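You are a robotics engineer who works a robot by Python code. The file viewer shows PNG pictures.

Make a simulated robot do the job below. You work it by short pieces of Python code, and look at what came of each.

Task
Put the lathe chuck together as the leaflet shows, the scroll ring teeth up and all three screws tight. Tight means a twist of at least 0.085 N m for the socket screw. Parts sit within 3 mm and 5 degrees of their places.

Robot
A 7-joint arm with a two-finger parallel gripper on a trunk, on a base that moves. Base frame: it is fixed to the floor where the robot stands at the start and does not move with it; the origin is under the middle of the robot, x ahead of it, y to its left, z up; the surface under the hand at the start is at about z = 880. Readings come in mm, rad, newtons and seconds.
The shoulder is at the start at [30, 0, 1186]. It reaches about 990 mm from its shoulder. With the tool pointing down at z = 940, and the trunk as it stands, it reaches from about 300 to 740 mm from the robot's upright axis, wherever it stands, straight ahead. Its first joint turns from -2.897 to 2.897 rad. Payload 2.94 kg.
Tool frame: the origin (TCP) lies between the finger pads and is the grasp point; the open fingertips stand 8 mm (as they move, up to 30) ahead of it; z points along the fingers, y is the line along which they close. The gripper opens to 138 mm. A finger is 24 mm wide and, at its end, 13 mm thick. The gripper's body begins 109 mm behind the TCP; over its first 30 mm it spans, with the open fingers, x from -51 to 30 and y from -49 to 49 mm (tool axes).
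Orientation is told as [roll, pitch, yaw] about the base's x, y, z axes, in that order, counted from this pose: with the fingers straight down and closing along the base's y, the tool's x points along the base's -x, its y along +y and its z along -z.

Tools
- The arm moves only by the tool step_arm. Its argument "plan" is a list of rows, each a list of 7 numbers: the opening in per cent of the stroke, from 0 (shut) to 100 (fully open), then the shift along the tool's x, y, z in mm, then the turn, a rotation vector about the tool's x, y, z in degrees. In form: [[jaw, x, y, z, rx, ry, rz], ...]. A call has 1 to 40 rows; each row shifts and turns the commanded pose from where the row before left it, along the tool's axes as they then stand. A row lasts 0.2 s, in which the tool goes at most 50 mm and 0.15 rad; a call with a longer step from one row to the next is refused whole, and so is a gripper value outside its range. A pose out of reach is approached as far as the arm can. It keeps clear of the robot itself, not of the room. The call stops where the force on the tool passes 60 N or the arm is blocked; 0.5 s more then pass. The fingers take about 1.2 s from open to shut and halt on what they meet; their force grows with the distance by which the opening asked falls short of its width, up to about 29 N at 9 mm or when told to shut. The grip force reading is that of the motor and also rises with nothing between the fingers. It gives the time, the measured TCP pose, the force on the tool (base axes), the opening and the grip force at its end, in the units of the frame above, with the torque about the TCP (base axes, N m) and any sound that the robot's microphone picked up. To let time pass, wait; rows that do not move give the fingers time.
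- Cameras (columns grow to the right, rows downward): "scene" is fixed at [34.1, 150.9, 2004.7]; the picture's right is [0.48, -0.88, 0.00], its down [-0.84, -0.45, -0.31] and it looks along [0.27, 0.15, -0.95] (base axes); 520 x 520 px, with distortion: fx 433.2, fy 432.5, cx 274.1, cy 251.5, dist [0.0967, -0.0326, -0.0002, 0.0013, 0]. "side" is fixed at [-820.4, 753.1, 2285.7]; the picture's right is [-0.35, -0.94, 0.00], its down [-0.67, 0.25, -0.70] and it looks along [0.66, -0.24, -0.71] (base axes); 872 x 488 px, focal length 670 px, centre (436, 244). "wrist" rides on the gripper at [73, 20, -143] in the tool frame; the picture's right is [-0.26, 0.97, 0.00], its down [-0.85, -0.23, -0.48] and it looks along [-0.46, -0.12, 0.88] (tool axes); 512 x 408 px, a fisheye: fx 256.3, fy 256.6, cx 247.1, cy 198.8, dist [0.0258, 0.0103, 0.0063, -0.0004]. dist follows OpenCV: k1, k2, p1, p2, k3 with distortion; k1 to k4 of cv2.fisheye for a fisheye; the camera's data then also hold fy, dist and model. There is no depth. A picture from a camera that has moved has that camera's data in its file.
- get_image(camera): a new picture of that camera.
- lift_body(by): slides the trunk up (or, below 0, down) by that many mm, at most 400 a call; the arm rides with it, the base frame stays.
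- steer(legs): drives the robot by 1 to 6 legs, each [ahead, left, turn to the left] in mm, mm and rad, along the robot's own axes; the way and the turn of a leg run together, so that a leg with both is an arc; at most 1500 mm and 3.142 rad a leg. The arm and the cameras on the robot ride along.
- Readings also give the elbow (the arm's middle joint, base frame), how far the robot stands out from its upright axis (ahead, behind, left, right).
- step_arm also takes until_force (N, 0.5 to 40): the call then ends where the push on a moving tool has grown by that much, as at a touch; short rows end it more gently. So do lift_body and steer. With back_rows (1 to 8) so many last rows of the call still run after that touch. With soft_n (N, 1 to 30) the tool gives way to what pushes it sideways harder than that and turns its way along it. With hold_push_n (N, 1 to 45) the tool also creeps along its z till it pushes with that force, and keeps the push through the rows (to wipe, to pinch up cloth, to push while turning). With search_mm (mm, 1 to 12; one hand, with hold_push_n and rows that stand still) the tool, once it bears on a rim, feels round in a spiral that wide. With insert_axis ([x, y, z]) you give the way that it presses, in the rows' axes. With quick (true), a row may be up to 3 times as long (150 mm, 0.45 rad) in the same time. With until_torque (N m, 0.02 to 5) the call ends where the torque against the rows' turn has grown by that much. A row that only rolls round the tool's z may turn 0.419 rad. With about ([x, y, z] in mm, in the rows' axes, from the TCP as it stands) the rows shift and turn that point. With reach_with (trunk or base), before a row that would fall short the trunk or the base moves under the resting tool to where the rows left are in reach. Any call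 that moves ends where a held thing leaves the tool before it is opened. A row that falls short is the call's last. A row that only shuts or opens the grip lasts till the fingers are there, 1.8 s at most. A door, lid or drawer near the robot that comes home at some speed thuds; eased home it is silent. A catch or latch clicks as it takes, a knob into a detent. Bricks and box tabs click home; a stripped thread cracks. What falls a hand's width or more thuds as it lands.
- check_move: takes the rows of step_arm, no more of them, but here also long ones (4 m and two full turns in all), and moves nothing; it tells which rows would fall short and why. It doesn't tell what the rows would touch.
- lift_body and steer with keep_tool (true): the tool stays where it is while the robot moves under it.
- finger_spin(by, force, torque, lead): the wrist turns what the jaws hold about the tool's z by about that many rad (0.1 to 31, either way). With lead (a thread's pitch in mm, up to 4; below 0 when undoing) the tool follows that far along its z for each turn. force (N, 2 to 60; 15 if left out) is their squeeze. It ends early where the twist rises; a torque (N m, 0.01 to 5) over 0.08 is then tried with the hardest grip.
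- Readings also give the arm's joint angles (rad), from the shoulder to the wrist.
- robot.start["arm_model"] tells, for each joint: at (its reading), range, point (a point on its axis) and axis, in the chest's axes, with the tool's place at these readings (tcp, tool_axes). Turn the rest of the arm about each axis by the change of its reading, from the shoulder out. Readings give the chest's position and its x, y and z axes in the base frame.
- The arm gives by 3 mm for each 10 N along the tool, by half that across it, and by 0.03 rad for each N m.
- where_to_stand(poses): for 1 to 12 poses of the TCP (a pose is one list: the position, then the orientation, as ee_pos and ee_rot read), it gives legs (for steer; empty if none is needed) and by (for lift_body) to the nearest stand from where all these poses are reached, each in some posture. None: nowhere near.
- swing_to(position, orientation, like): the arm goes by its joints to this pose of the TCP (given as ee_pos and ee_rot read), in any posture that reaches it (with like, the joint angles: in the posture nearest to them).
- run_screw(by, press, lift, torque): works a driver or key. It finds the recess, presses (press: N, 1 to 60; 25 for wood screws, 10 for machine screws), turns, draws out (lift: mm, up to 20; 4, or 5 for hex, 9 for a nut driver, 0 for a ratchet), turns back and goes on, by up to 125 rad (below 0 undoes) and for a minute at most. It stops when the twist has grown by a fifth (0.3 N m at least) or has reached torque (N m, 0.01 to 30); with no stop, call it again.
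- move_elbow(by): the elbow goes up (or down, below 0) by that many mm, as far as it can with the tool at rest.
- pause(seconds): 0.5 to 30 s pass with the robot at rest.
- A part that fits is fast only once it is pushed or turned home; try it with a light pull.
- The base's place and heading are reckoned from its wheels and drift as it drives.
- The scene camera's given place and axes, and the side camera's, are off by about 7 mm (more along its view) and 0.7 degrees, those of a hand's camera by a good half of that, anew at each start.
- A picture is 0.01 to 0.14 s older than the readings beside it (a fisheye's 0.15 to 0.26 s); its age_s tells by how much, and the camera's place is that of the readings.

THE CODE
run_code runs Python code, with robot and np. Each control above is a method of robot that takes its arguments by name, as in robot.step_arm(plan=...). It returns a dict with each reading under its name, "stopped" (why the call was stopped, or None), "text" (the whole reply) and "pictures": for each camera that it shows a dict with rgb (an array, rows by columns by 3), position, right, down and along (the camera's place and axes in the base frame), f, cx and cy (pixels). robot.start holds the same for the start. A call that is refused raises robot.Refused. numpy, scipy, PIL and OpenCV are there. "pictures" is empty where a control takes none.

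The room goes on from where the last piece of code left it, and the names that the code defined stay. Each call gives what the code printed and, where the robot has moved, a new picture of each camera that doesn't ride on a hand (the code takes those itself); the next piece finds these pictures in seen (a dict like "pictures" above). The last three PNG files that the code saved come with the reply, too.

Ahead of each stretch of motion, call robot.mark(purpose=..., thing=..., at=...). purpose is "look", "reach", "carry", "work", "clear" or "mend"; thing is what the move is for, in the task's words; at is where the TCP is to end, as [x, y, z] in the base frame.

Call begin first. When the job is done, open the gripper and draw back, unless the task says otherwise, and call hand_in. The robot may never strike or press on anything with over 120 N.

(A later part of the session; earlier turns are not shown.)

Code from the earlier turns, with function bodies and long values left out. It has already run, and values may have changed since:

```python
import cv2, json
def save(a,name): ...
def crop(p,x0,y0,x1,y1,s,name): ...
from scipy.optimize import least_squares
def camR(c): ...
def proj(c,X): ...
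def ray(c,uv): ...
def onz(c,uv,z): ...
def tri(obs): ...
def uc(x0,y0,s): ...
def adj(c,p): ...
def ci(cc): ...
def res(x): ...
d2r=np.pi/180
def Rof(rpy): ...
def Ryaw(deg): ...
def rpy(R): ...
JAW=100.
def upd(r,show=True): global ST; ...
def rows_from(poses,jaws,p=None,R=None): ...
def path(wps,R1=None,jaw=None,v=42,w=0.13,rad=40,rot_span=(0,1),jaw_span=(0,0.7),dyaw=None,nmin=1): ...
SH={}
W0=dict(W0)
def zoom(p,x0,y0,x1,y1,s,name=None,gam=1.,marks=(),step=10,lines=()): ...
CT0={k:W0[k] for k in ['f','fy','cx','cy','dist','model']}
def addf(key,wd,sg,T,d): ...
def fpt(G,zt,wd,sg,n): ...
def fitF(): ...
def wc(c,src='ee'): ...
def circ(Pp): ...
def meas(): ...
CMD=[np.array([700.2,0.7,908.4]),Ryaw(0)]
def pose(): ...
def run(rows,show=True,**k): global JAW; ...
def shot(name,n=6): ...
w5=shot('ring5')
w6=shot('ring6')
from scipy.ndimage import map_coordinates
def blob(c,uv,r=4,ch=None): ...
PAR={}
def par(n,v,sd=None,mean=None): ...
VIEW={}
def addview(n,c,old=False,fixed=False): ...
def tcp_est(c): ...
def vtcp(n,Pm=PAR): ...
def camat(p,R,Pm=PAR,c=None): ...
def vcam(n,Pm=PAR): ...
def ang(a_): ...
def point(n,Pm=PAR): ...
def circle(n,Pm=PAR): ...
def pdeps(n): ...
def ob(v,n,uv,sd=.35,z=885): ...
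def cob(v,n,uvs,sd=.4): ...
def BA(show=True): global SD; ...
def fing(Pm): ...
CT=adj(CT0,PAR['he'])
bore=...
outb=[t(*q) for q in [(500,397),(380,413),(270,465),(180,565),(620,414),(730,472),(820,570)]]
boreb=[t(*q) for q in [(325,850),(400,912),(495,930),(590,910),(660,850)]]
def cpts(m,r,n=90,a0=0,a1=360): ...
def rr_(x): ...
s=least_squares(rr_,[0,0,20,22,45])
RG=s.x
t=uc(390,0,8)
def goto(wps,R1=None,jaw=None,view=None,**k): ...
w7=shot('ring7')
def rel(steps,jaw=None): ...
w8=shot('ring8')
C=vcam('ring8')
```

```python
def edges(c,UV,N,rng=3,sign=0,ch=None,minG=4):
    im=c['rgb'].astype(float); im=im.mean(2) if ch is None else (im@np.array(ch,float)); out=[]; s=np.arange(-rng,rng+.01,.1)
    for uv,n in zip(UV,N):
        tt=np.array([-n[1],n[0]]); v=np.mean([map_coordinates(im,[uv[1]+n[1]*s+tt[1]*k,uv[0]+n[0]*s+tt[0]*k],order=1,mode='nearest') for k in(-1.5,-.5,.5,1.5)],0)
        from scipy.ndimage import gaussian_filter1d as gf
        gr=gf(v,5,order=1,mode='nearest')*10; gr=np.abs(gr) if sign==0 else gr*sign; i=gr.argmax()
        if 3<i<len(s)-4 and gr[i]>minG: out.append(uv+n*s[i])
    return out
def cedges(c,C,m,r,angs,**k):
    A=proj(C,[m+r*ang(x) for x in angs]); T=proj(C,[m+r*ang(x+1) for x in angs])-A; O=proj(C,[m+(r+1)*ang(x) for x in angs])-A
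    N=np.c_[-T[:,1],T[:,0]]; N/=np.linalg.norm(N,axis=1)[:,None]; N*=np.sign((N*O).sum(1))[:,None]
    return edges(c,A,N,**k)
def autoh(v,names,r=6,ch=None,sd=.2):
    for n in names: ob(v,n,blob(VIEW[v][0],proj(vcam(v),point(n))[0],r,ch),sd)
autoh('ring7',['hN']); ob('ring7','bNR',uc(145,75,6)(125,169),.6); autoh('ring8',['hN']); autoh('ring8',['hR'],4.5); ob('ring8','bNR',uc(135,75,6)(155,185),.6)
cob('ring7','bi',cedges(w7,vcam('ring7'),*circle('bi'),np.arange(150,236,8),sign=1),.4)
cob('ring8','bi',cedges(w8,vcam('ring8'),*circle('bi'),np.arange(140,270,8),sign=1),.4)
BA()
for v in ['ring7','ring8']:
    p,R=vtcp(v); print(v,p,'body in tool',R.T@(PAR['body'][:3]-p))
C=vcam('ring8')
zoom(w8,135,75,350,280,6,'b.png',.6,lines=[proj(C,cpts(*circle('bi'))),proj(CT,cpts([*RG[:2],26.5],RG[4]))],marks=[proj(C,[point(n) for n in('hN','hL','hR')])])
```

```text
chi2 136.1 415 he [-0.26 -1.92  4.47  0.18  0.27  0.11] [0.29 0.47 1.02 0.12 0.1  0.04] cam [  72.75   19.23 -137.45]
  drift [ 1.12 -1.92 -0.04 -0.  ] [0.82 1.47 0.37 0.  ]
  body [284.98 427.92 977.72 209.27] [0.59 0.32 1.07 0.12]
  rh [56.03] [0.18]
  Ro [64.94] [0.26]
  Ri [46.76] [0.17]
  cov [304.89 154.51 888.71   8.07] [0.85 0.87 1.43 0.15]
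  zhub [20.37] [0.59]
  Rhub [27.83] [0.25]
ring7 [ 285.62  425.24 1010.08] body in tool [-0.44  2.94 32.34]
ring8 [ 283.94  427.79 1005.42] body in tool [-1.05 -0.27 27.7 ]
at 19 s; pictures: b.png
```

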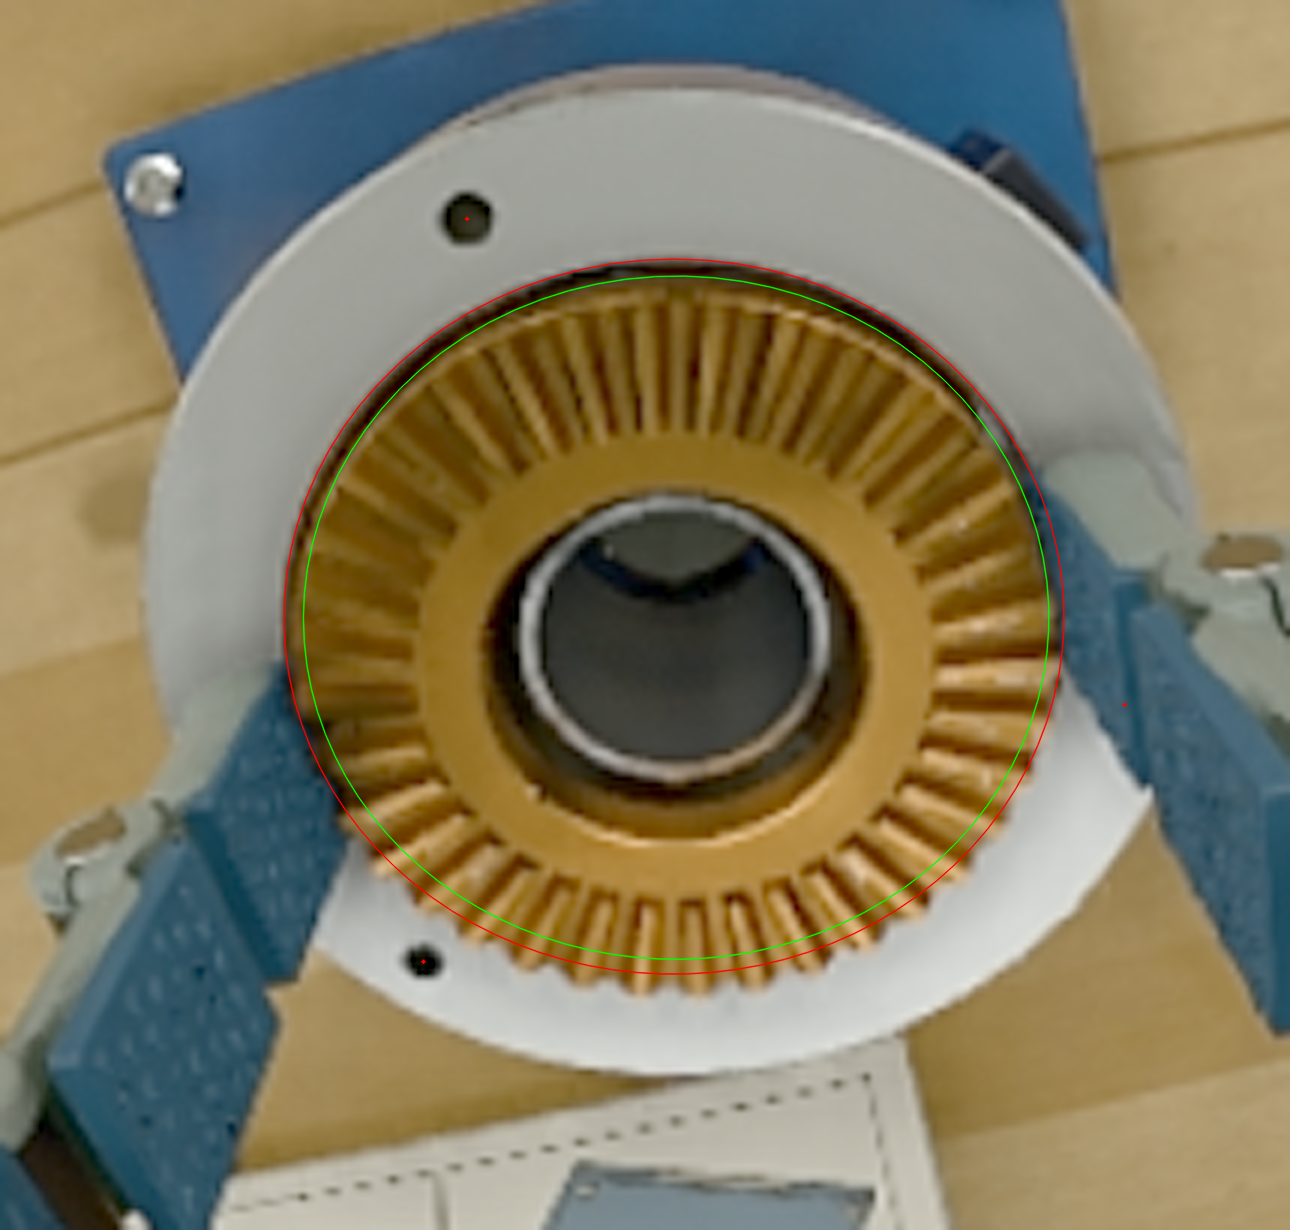

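```python
run(rel([[.2,0,-.9],[.2,0,-.9],[0,0,0],[0,0,0]]))
w9=shot('ring9'); addview('ring9',w9); autoh('ring9',['hN']); autoh('ring9',['hR'],4.5)
cob('ring9','bi',cedges(w9,vcam('ring9'),*circle('bi'),np.arange(140,270,8),sign=1),.4); BA(False)
p,R=vtcp('ring9'); print(p,'body in tool',R.T@(PAR['body'][:3]-p)); C=vcam('ring9')
zoom(w9,135,75,350,280,6,'b.png',.6,lines=[proj(C,cpts(*circle('bi'))),proj(CT,cpts([*RG[:2],26.5],RG[4]))],marks=[proj(C,[point(n) for n in('hN','hL','hR')])])
```

```text
pos [284.7, 428.0, 1005.2] rpy [-0.29  0.06 21.31] F [-0.7, -0.2, -0.2] T [0.14, 0.08, 0.08] w 88.4 g 28.8 stop None
    mean force: [-1.43, -0.04, -0.87]
    joint angles: [-0.422, 0.389, -0.084, 1.986, 0.04, 0.768, -0.056]
    joints allow a turn about the tool's z of: [3.84, -3.84]
    cmd [ 284.3  428.2 1002.8] [ 0.  0. 21.]
[ 284.67  428.   1005.76] body in tool [-0.43 -0.01 27.97]
at 20 s; pictures: scene, side, b.png
```

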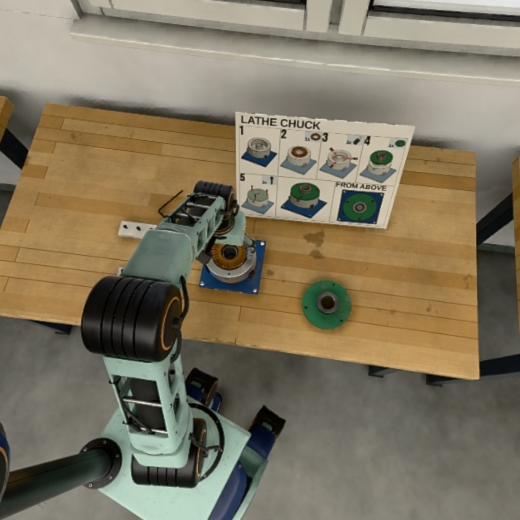

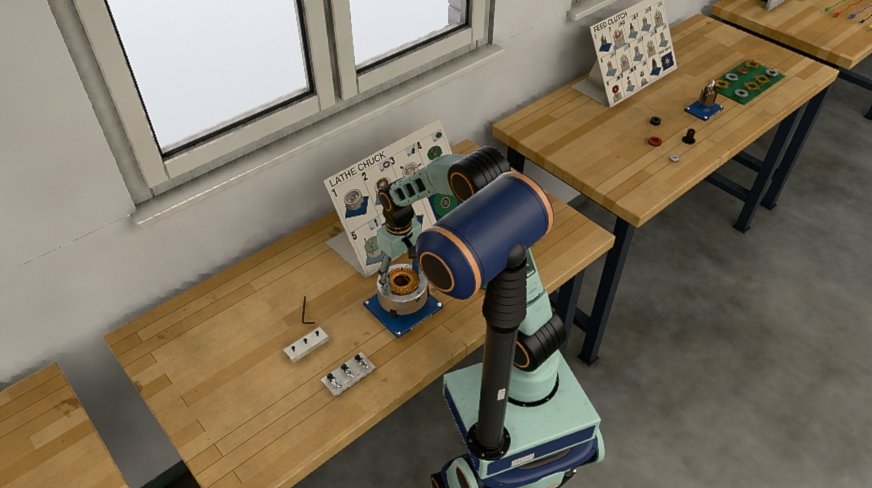

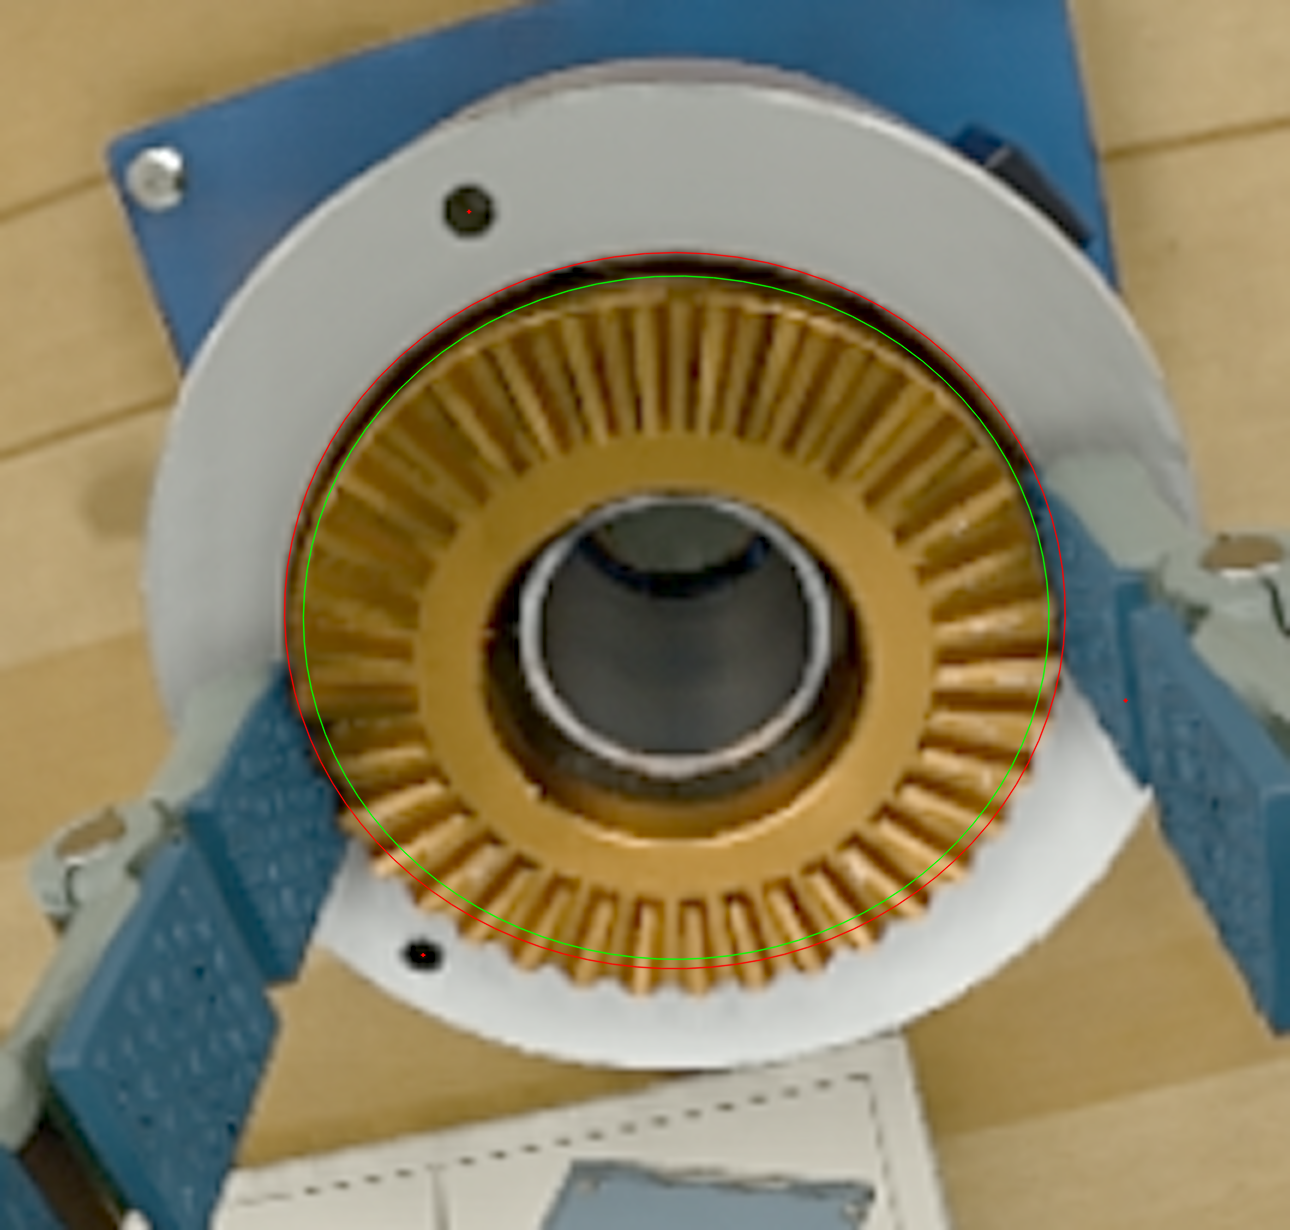

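```python
robot.mark(purpose='clear',thing='scroll ring',at=[284,428,1005])
run([[74,0,0,0,0,0,0]])
w10=shot('ring10'); addview('ring10',w10); autoh('ring10',['hN']); autoh('ring10',['hR'],4.5); BA(False); C=vcam('ring10')
zoom(w10,135,75,350,280,6,'b.png',.6)
```

```text
pos [285.6, 429.4, 1004.0] rpy [-0.29  0.06 21.31] F [0.3, -0.5, -0.2] T [0.04, 0.05, -0.03] w 102.0 g 0.1 stop None
    mean force: [-0.12, -0.25, -0.54]
    joint angles: [-0.422, 0.391, -0.084, 1.988, 0.042, 0.764, -0.058]
    joints allow a turn about the tool's z of: [3.84, -3.84]
    cmd [ 284.3  428.2 1002.8] [ 0.  0. 21.]
at 20 s; pictures: scene, side, b.png
```

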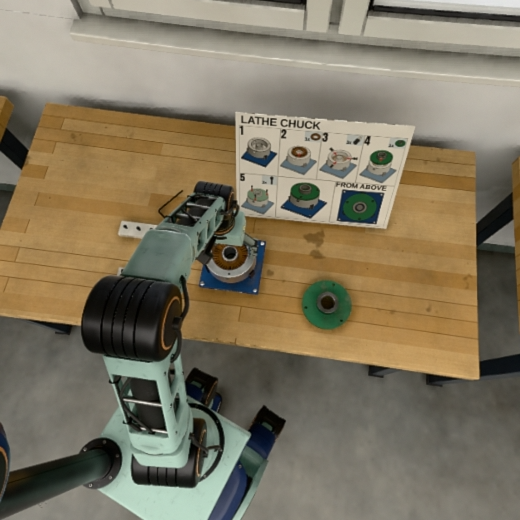

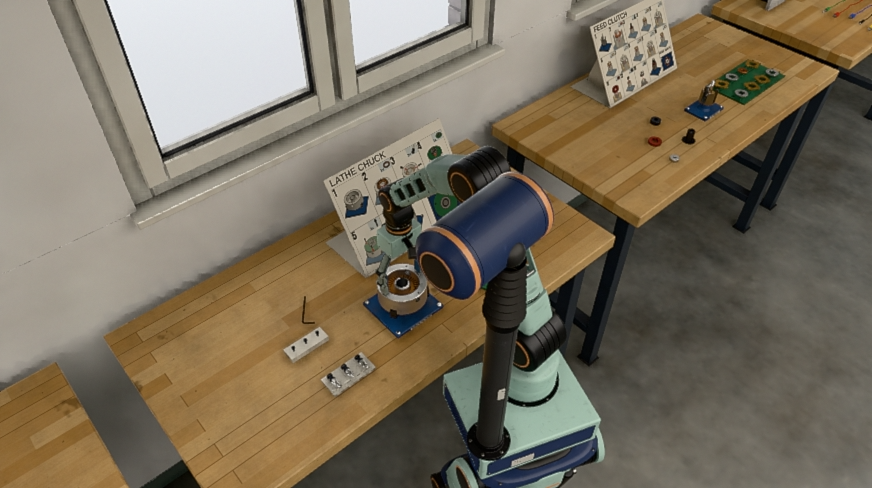

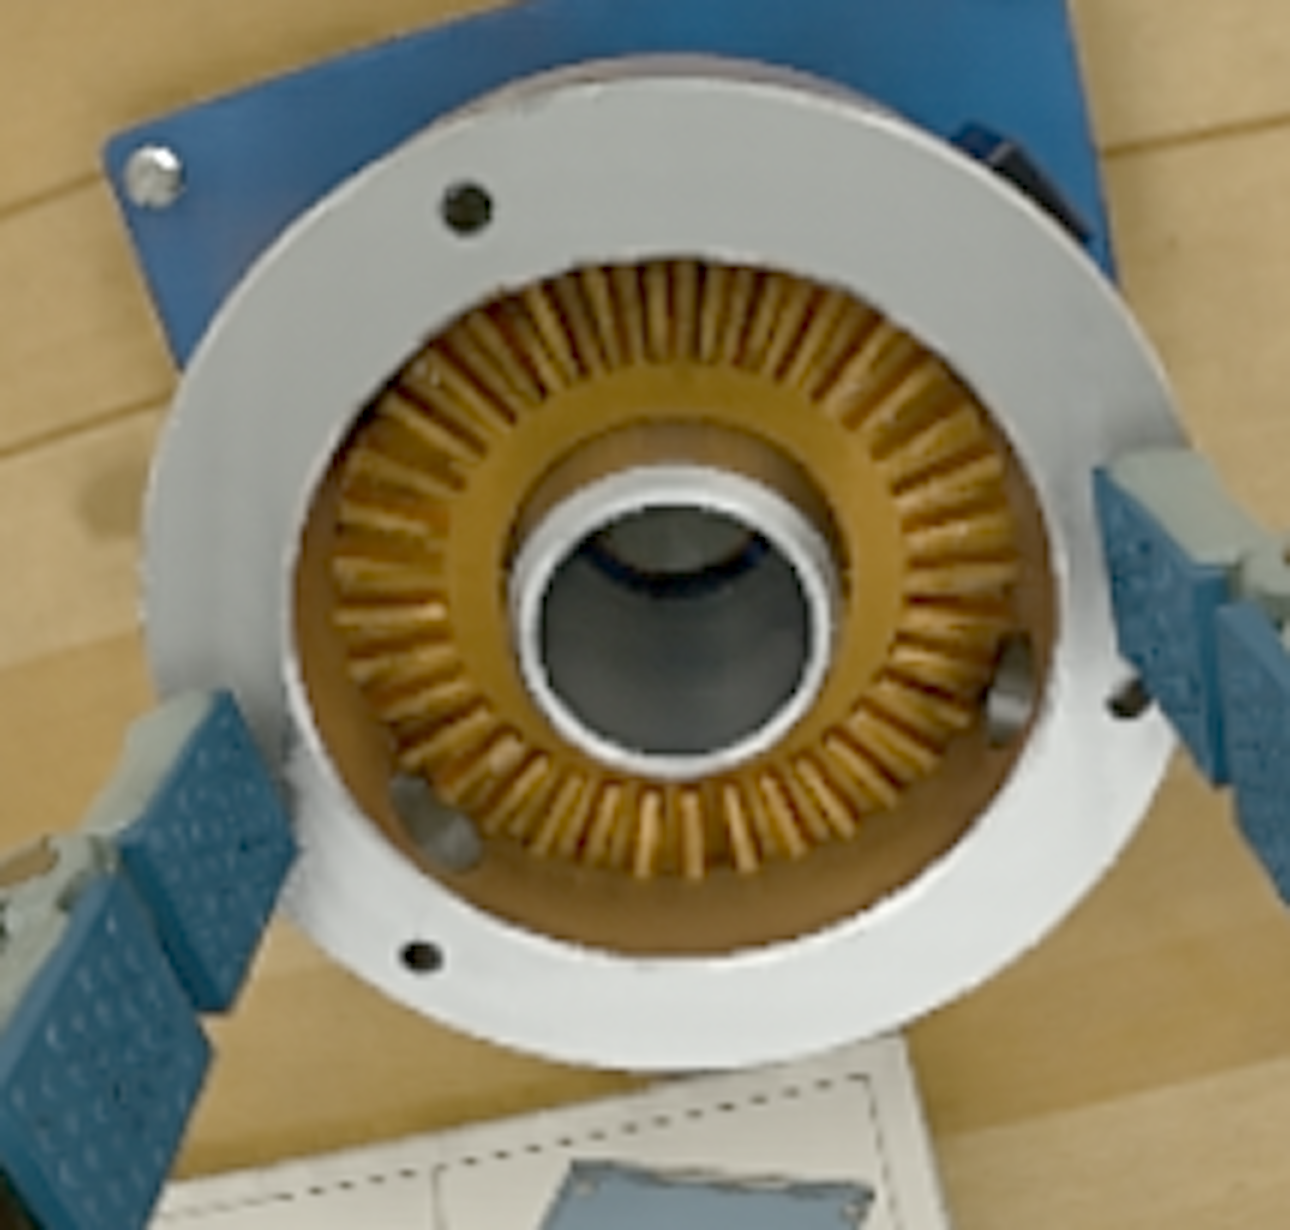

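```python
t=uc(135,75,6); C=vcam('ring10'); B=PAR['body']
def oncyl(C,uv,r,far):
    d=ray(C,uv); o=C['position']-PAR['body'][:3]; A=d[:2]@d[:2]; Bq=o[:2]@d[:2]; D=np.sqrt(Bq*Bq-A*(o[:2]@o[:2]-r*r)); X=o+d*(-Bq+(D if far else -D))/A
    return np.array([np.arctan2(X[1],X[0])/d2r,X[2]])
for z in [-22,-25,-28,-31]: print(z,circ([onz(C,t(*q),B[2]+z)-B[:3] for q in [(503,575),(530,490),(600,430),(680,416),(760,437),(825,500),(848,580)]]),circ([onz(C,t(*q),B[2]+z+3)-B[:3] for q in [(334,570),(337,620),(370,715),(495,828),(595,870),(645,879),(697,880),(748,873),(848,837),(965,722),(1013,580),(1012,528),(1000,470)]]))
def mouth(a_,r,dz,rad,n=40):
    u=ang(a_); v=ang(a_+90); return np.array([PAR['body'][:3]+u*np.sqrt(r*r-(rad*np.cos(x))**2)+v*rad*np.cos(x)+[0,0,dz+rad*np.sin(x)] for x in np.linspace(0,2*np.pi,n)])
t=uc(390,0,8); print([oncyl(vcam('ring5'),t(*q),65.2,False) for q in [(537,755),(560,733),(600,762),(622,805),(602,826),(560,798),(580,780)]])
dz,rad=-15,7.5
A=zoom(w5,445,80,485,115,16,gam=.8,lines=[proj(vcam('ring5'),mouth(B[3]+120,65.2,dz,rad))])
A2=zoom(W0,412,42,452,77,16,gam=.8,lines=[proj(vcam('start'),mouth(B[3]-120,46.3,dz,rad))])
B1=zoom(w10,188,195,228,230,16,gam=.5,lines=[proj(C,mouth(B[3]+120,46.3,dz,rad))])
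B2=zoom(w10,283,172,323,207,16,gam=.5,lines=[proj(C,mouth(B[3]-120,46.3,dz,rad))])
save(np.vstack([np.hstack([A,A2]),np.hstack([B1,B2])]),'a.png')
for n in ['p1','p2','p3','s1','s2','s3','keyL','keyS']: print(n,point(n))
```

```text
-22 [ 0.59  0.17 22.51  0.12] [ 0.47 -0.07 44.3   0.3 ]
-25 [ 1.81  0.3  22.87  0.12] [ 1.7   0.06 45.03  0.31]
-28 [ 3.02  0.43 23.23  0.12] [ 2.94  0.19 45.76  0.31]
-31 [ 4.24  0.56 23.59  0.12] [ 4.18  0.32 46.48  0.32]
[array([-42.57, -20.42]), array([-46.96, -13.02]), array([-43.75,  -5.99]), array([-37.31,  -4.85]), array([-32.16, -12.46]), array([-35.68, -19.46]), array([-39.95, -12.35])]
p1 [151.16 588.77 896.41]
p2 [136.24 627.38 897.15]
p3 [121.39 666.62 897.22]
s1 [257.55 668.18 907.46]
s2 [244.54 701.72 907.27]
s3 [231.01 734.77 908.06]
keyL [407.57 669.12 882.08]
keyS [310.22 663.78 881.63]
at 20 s; pictures: a.png
```

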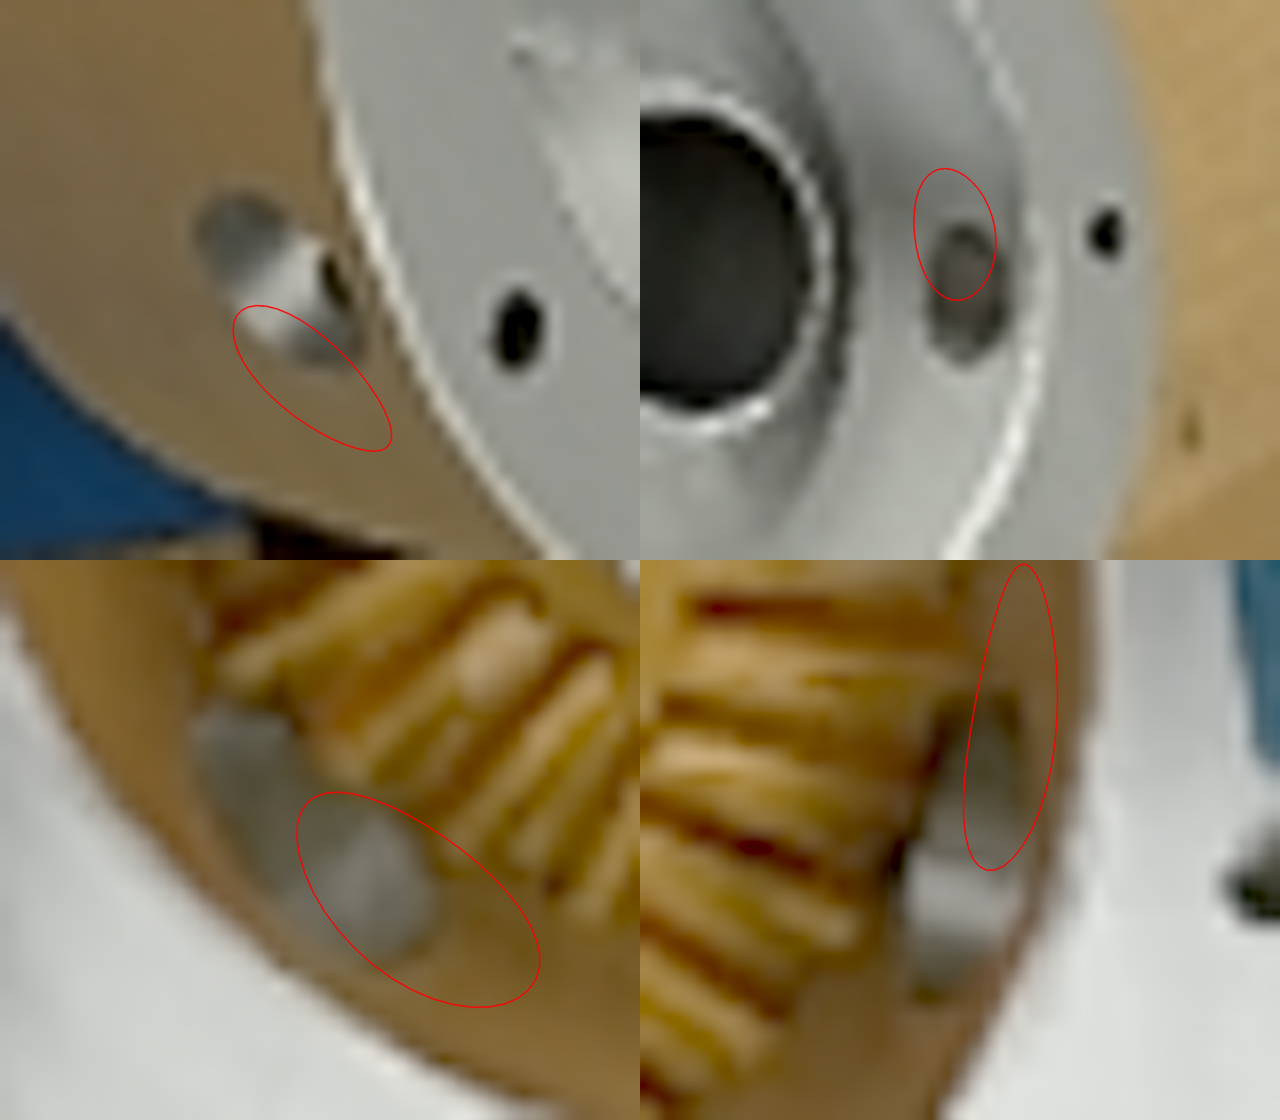

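```python
MV=[('ring5',120,65.2,False),('start',-120,46.2,True),('ring10',120,46.2,True),('ring10',-120,46.2,True)]
def fitmouth(v,a0,r,far,x0=(-8.9,-12.7,8.2),ch=(-1,0,1),sign=-1,minG=2):
    C=vcam(v); x=np.array(x0,float); B=PAR['body']
    for it in range(3):
        A=proj(C,mouth(B[3]+a0+x[0],r,x[1],x[2],41))[:-1]; T=np.roll(A,-1,0)-np.roll(A,1,0); N=np.c_[-T[:,1],T[:,0]]; N/=np.linalg.norm(N,axis=1)[:,None]; N*=np.sign((N*(A-A.mean(0))).sum(1))[:,None]
        E=np.array(edges(VIEW[v][0],A,N,rng=2,sign=sign,ch=ch,minG=minG))
        def f(x):
            M=proj(C,mouth(B[3]+a0+x[0],r,x[1],x[2],60)).astype(np.float32)
            return [cv2.pointPolygonTest(M,(float(u),float(w_)),True) for u,w_ in E]
        s=least_squares(f,x,loss='soft_l1',f_scale=.2,diff_step=3e-3); x=s.x
    return x,len(E),np.std(s.fun)
FM=[fitmouth(*m,**(dict(ch=None,sign=1) if m[0]=='start' else {})) for m in MV]
for m in FM: print(m)
ims=[zoom(VIEW[m[0]][0],*bx,16,gam=.6,lines=[proj(vcam(m[0]),mouth(B[3]+m[1]+f[0][0],m[2],f[0][1],f[0][2]))]) for m,f,bx in zip(MV,FM,[(445,80,485,115),(412,42,452,77),(188,195,228,230),(283,172,323,207)])]
save(np.vstack([np.hstack(ims[:2]),np.hstack(ims[2:])]),'a.png')
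```

```text
(array([ -8.7 , -13.18,   7.61]), 40, np.float64(0.1265655268243621))
(array([ -8.48, -12.42,   7.81]), 40, np.float64(0.09189699132170395))
(array([ -8.48, -14.52,   8.24]), 40, np.float64(0.4712051092249077))
(array([-10.02, -17.74,   9.46]), 40, np.float64(0.7459011230538916))
at 20 s; pictures: a.png
```

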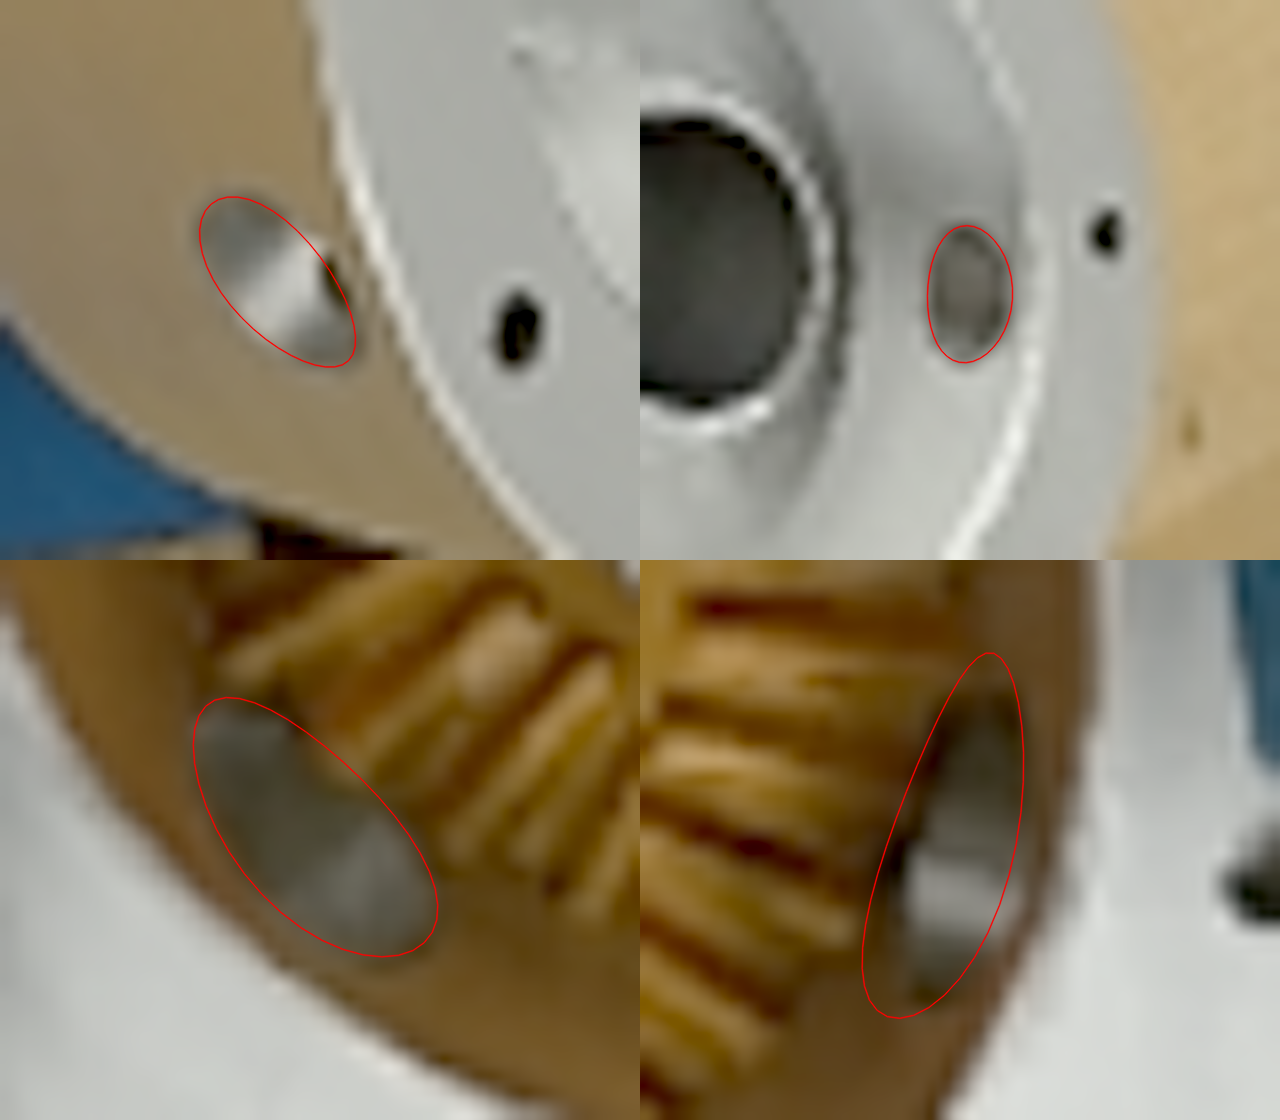

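```python
robot.mark(purpose='reach',thing='first pinion',at=[163,593,920])
pp=point('p1')+12*ang(21)
goto([[284,428,1050],[pp[0],pp[1],1030],[pp[0],pp[1],955]],Ryaw(21),21,rad=50,jaw_span=(.1,1))
v='pin1a'; c_=shot(v); addview(v,c_); zoom(c_,0,0,512,408,2.5,'b.png',.8); zoom(c_,195,100,375,220,7,'c.png',.6)
```

```text
pos [163.4, 592.2, 954.6] rpy [-0.29  0.29 21.31] F [0.3, -0.6, -0.3] T [0.02, -0.01, -0.01] w 28.4 g 0.1 stop None
    joint angles: [-0.796, 0.473, 0.038, 2.046, -0.033, 0.632, 0.487]
    joints allow a turn about the tool's z of: [3.491, -4.363]
    cmd [162.37 593.07 955.  ] [ 0.  0. 21.]
at 23 s; pictures: scene, side, b.png, c.png
```

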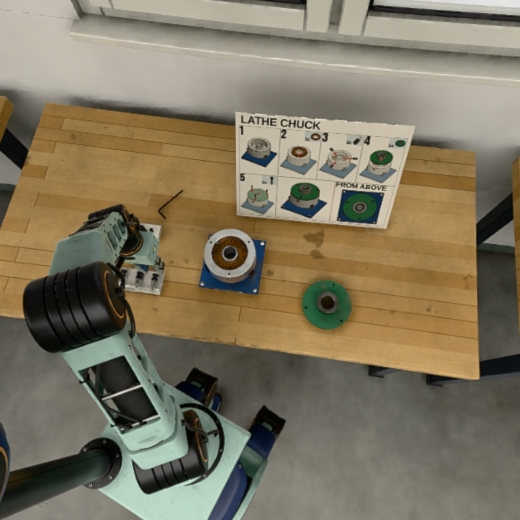

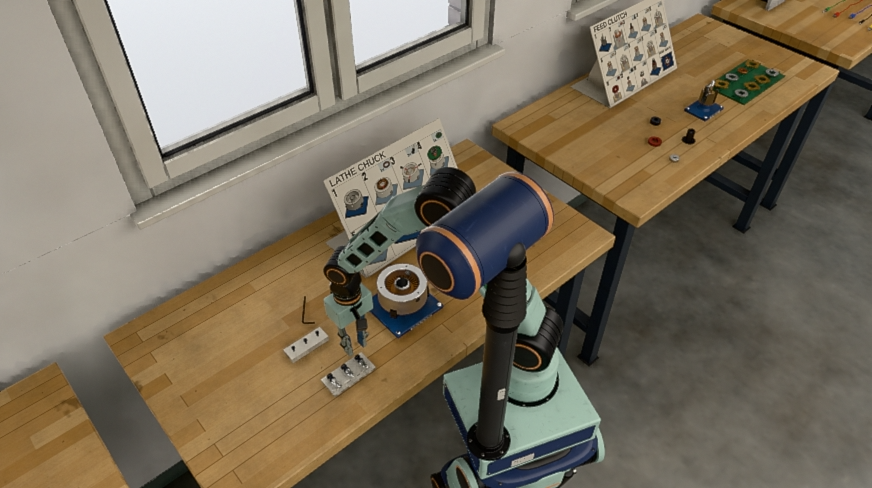

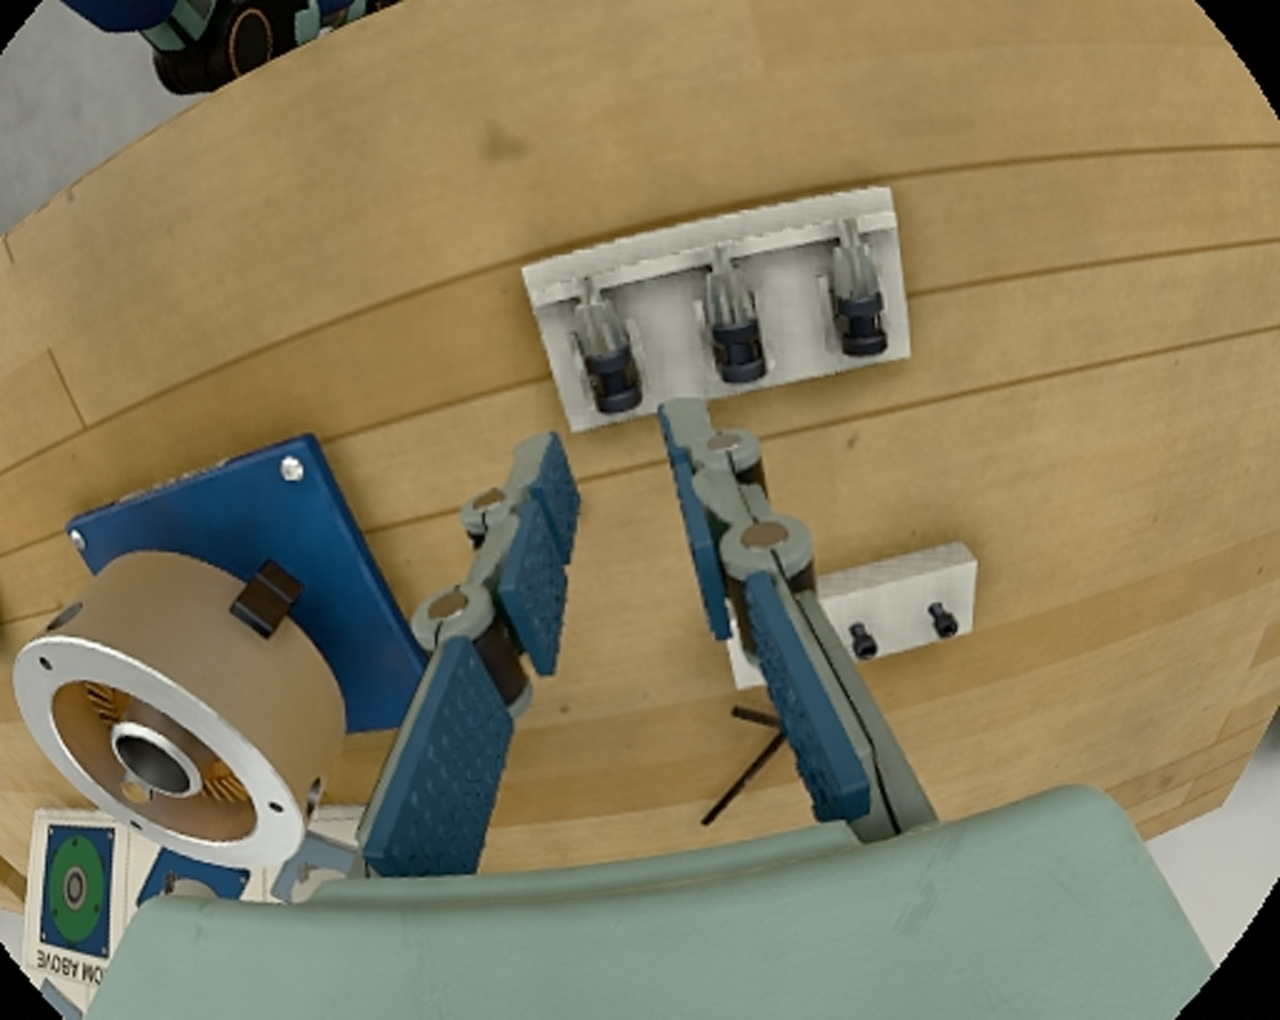

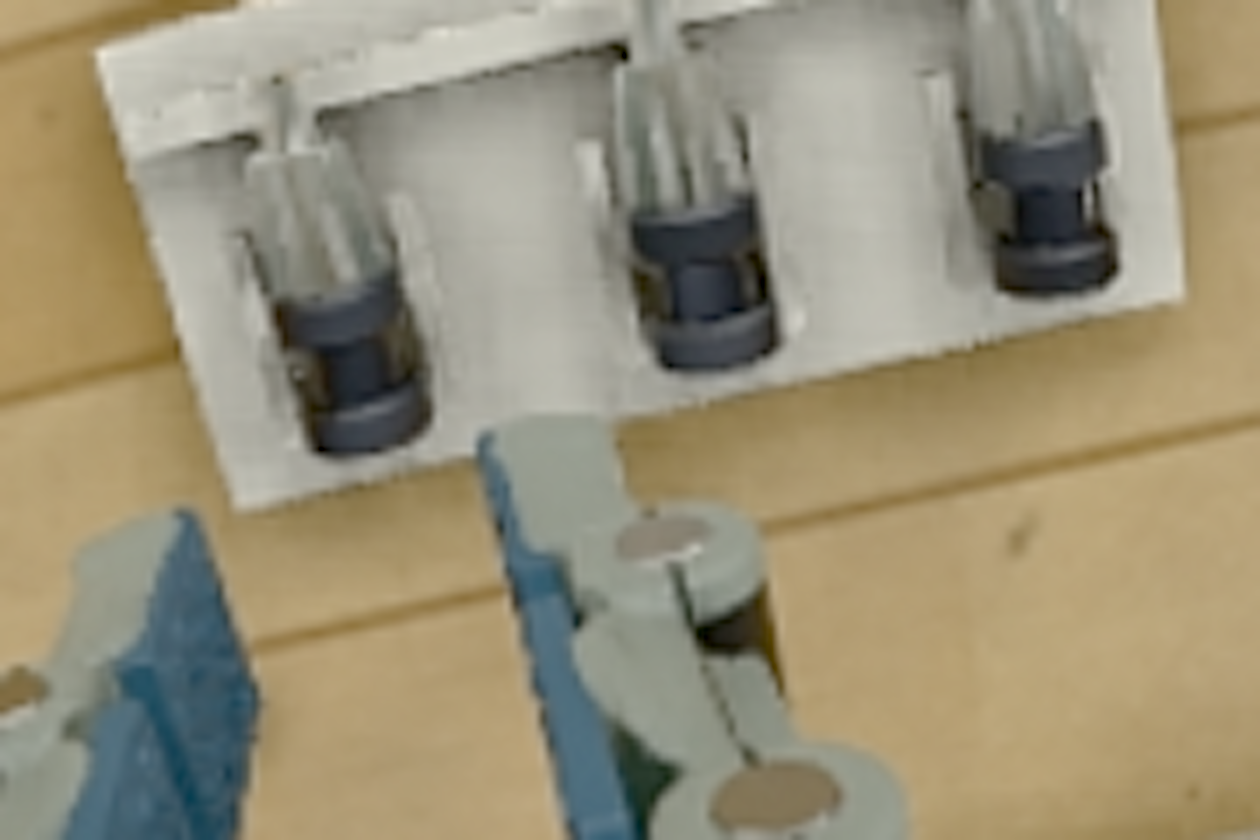

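```python
c_=SH['pin1a']; C=vcam('pin1a')
zoom(c_,0,165,180,355,6,'a.png',.7,marks=[proj(C,[point(n) for n in('hN','hL','hR','bNL','bNR')])],lines=[proj(C,mouth(B[3]+a0-8.6,r,-12.8,7.8)) for a0,r in[(0,65.2),(-120,65.2),(120,46.2)]])
zoom(c_,155,150,335,280,7,'b.png',.7); zoom(c_,200,65,375,180,8,'c.png',1.0)
```

```text
at 23 s; pictures: a.png, b.png, c.png
```

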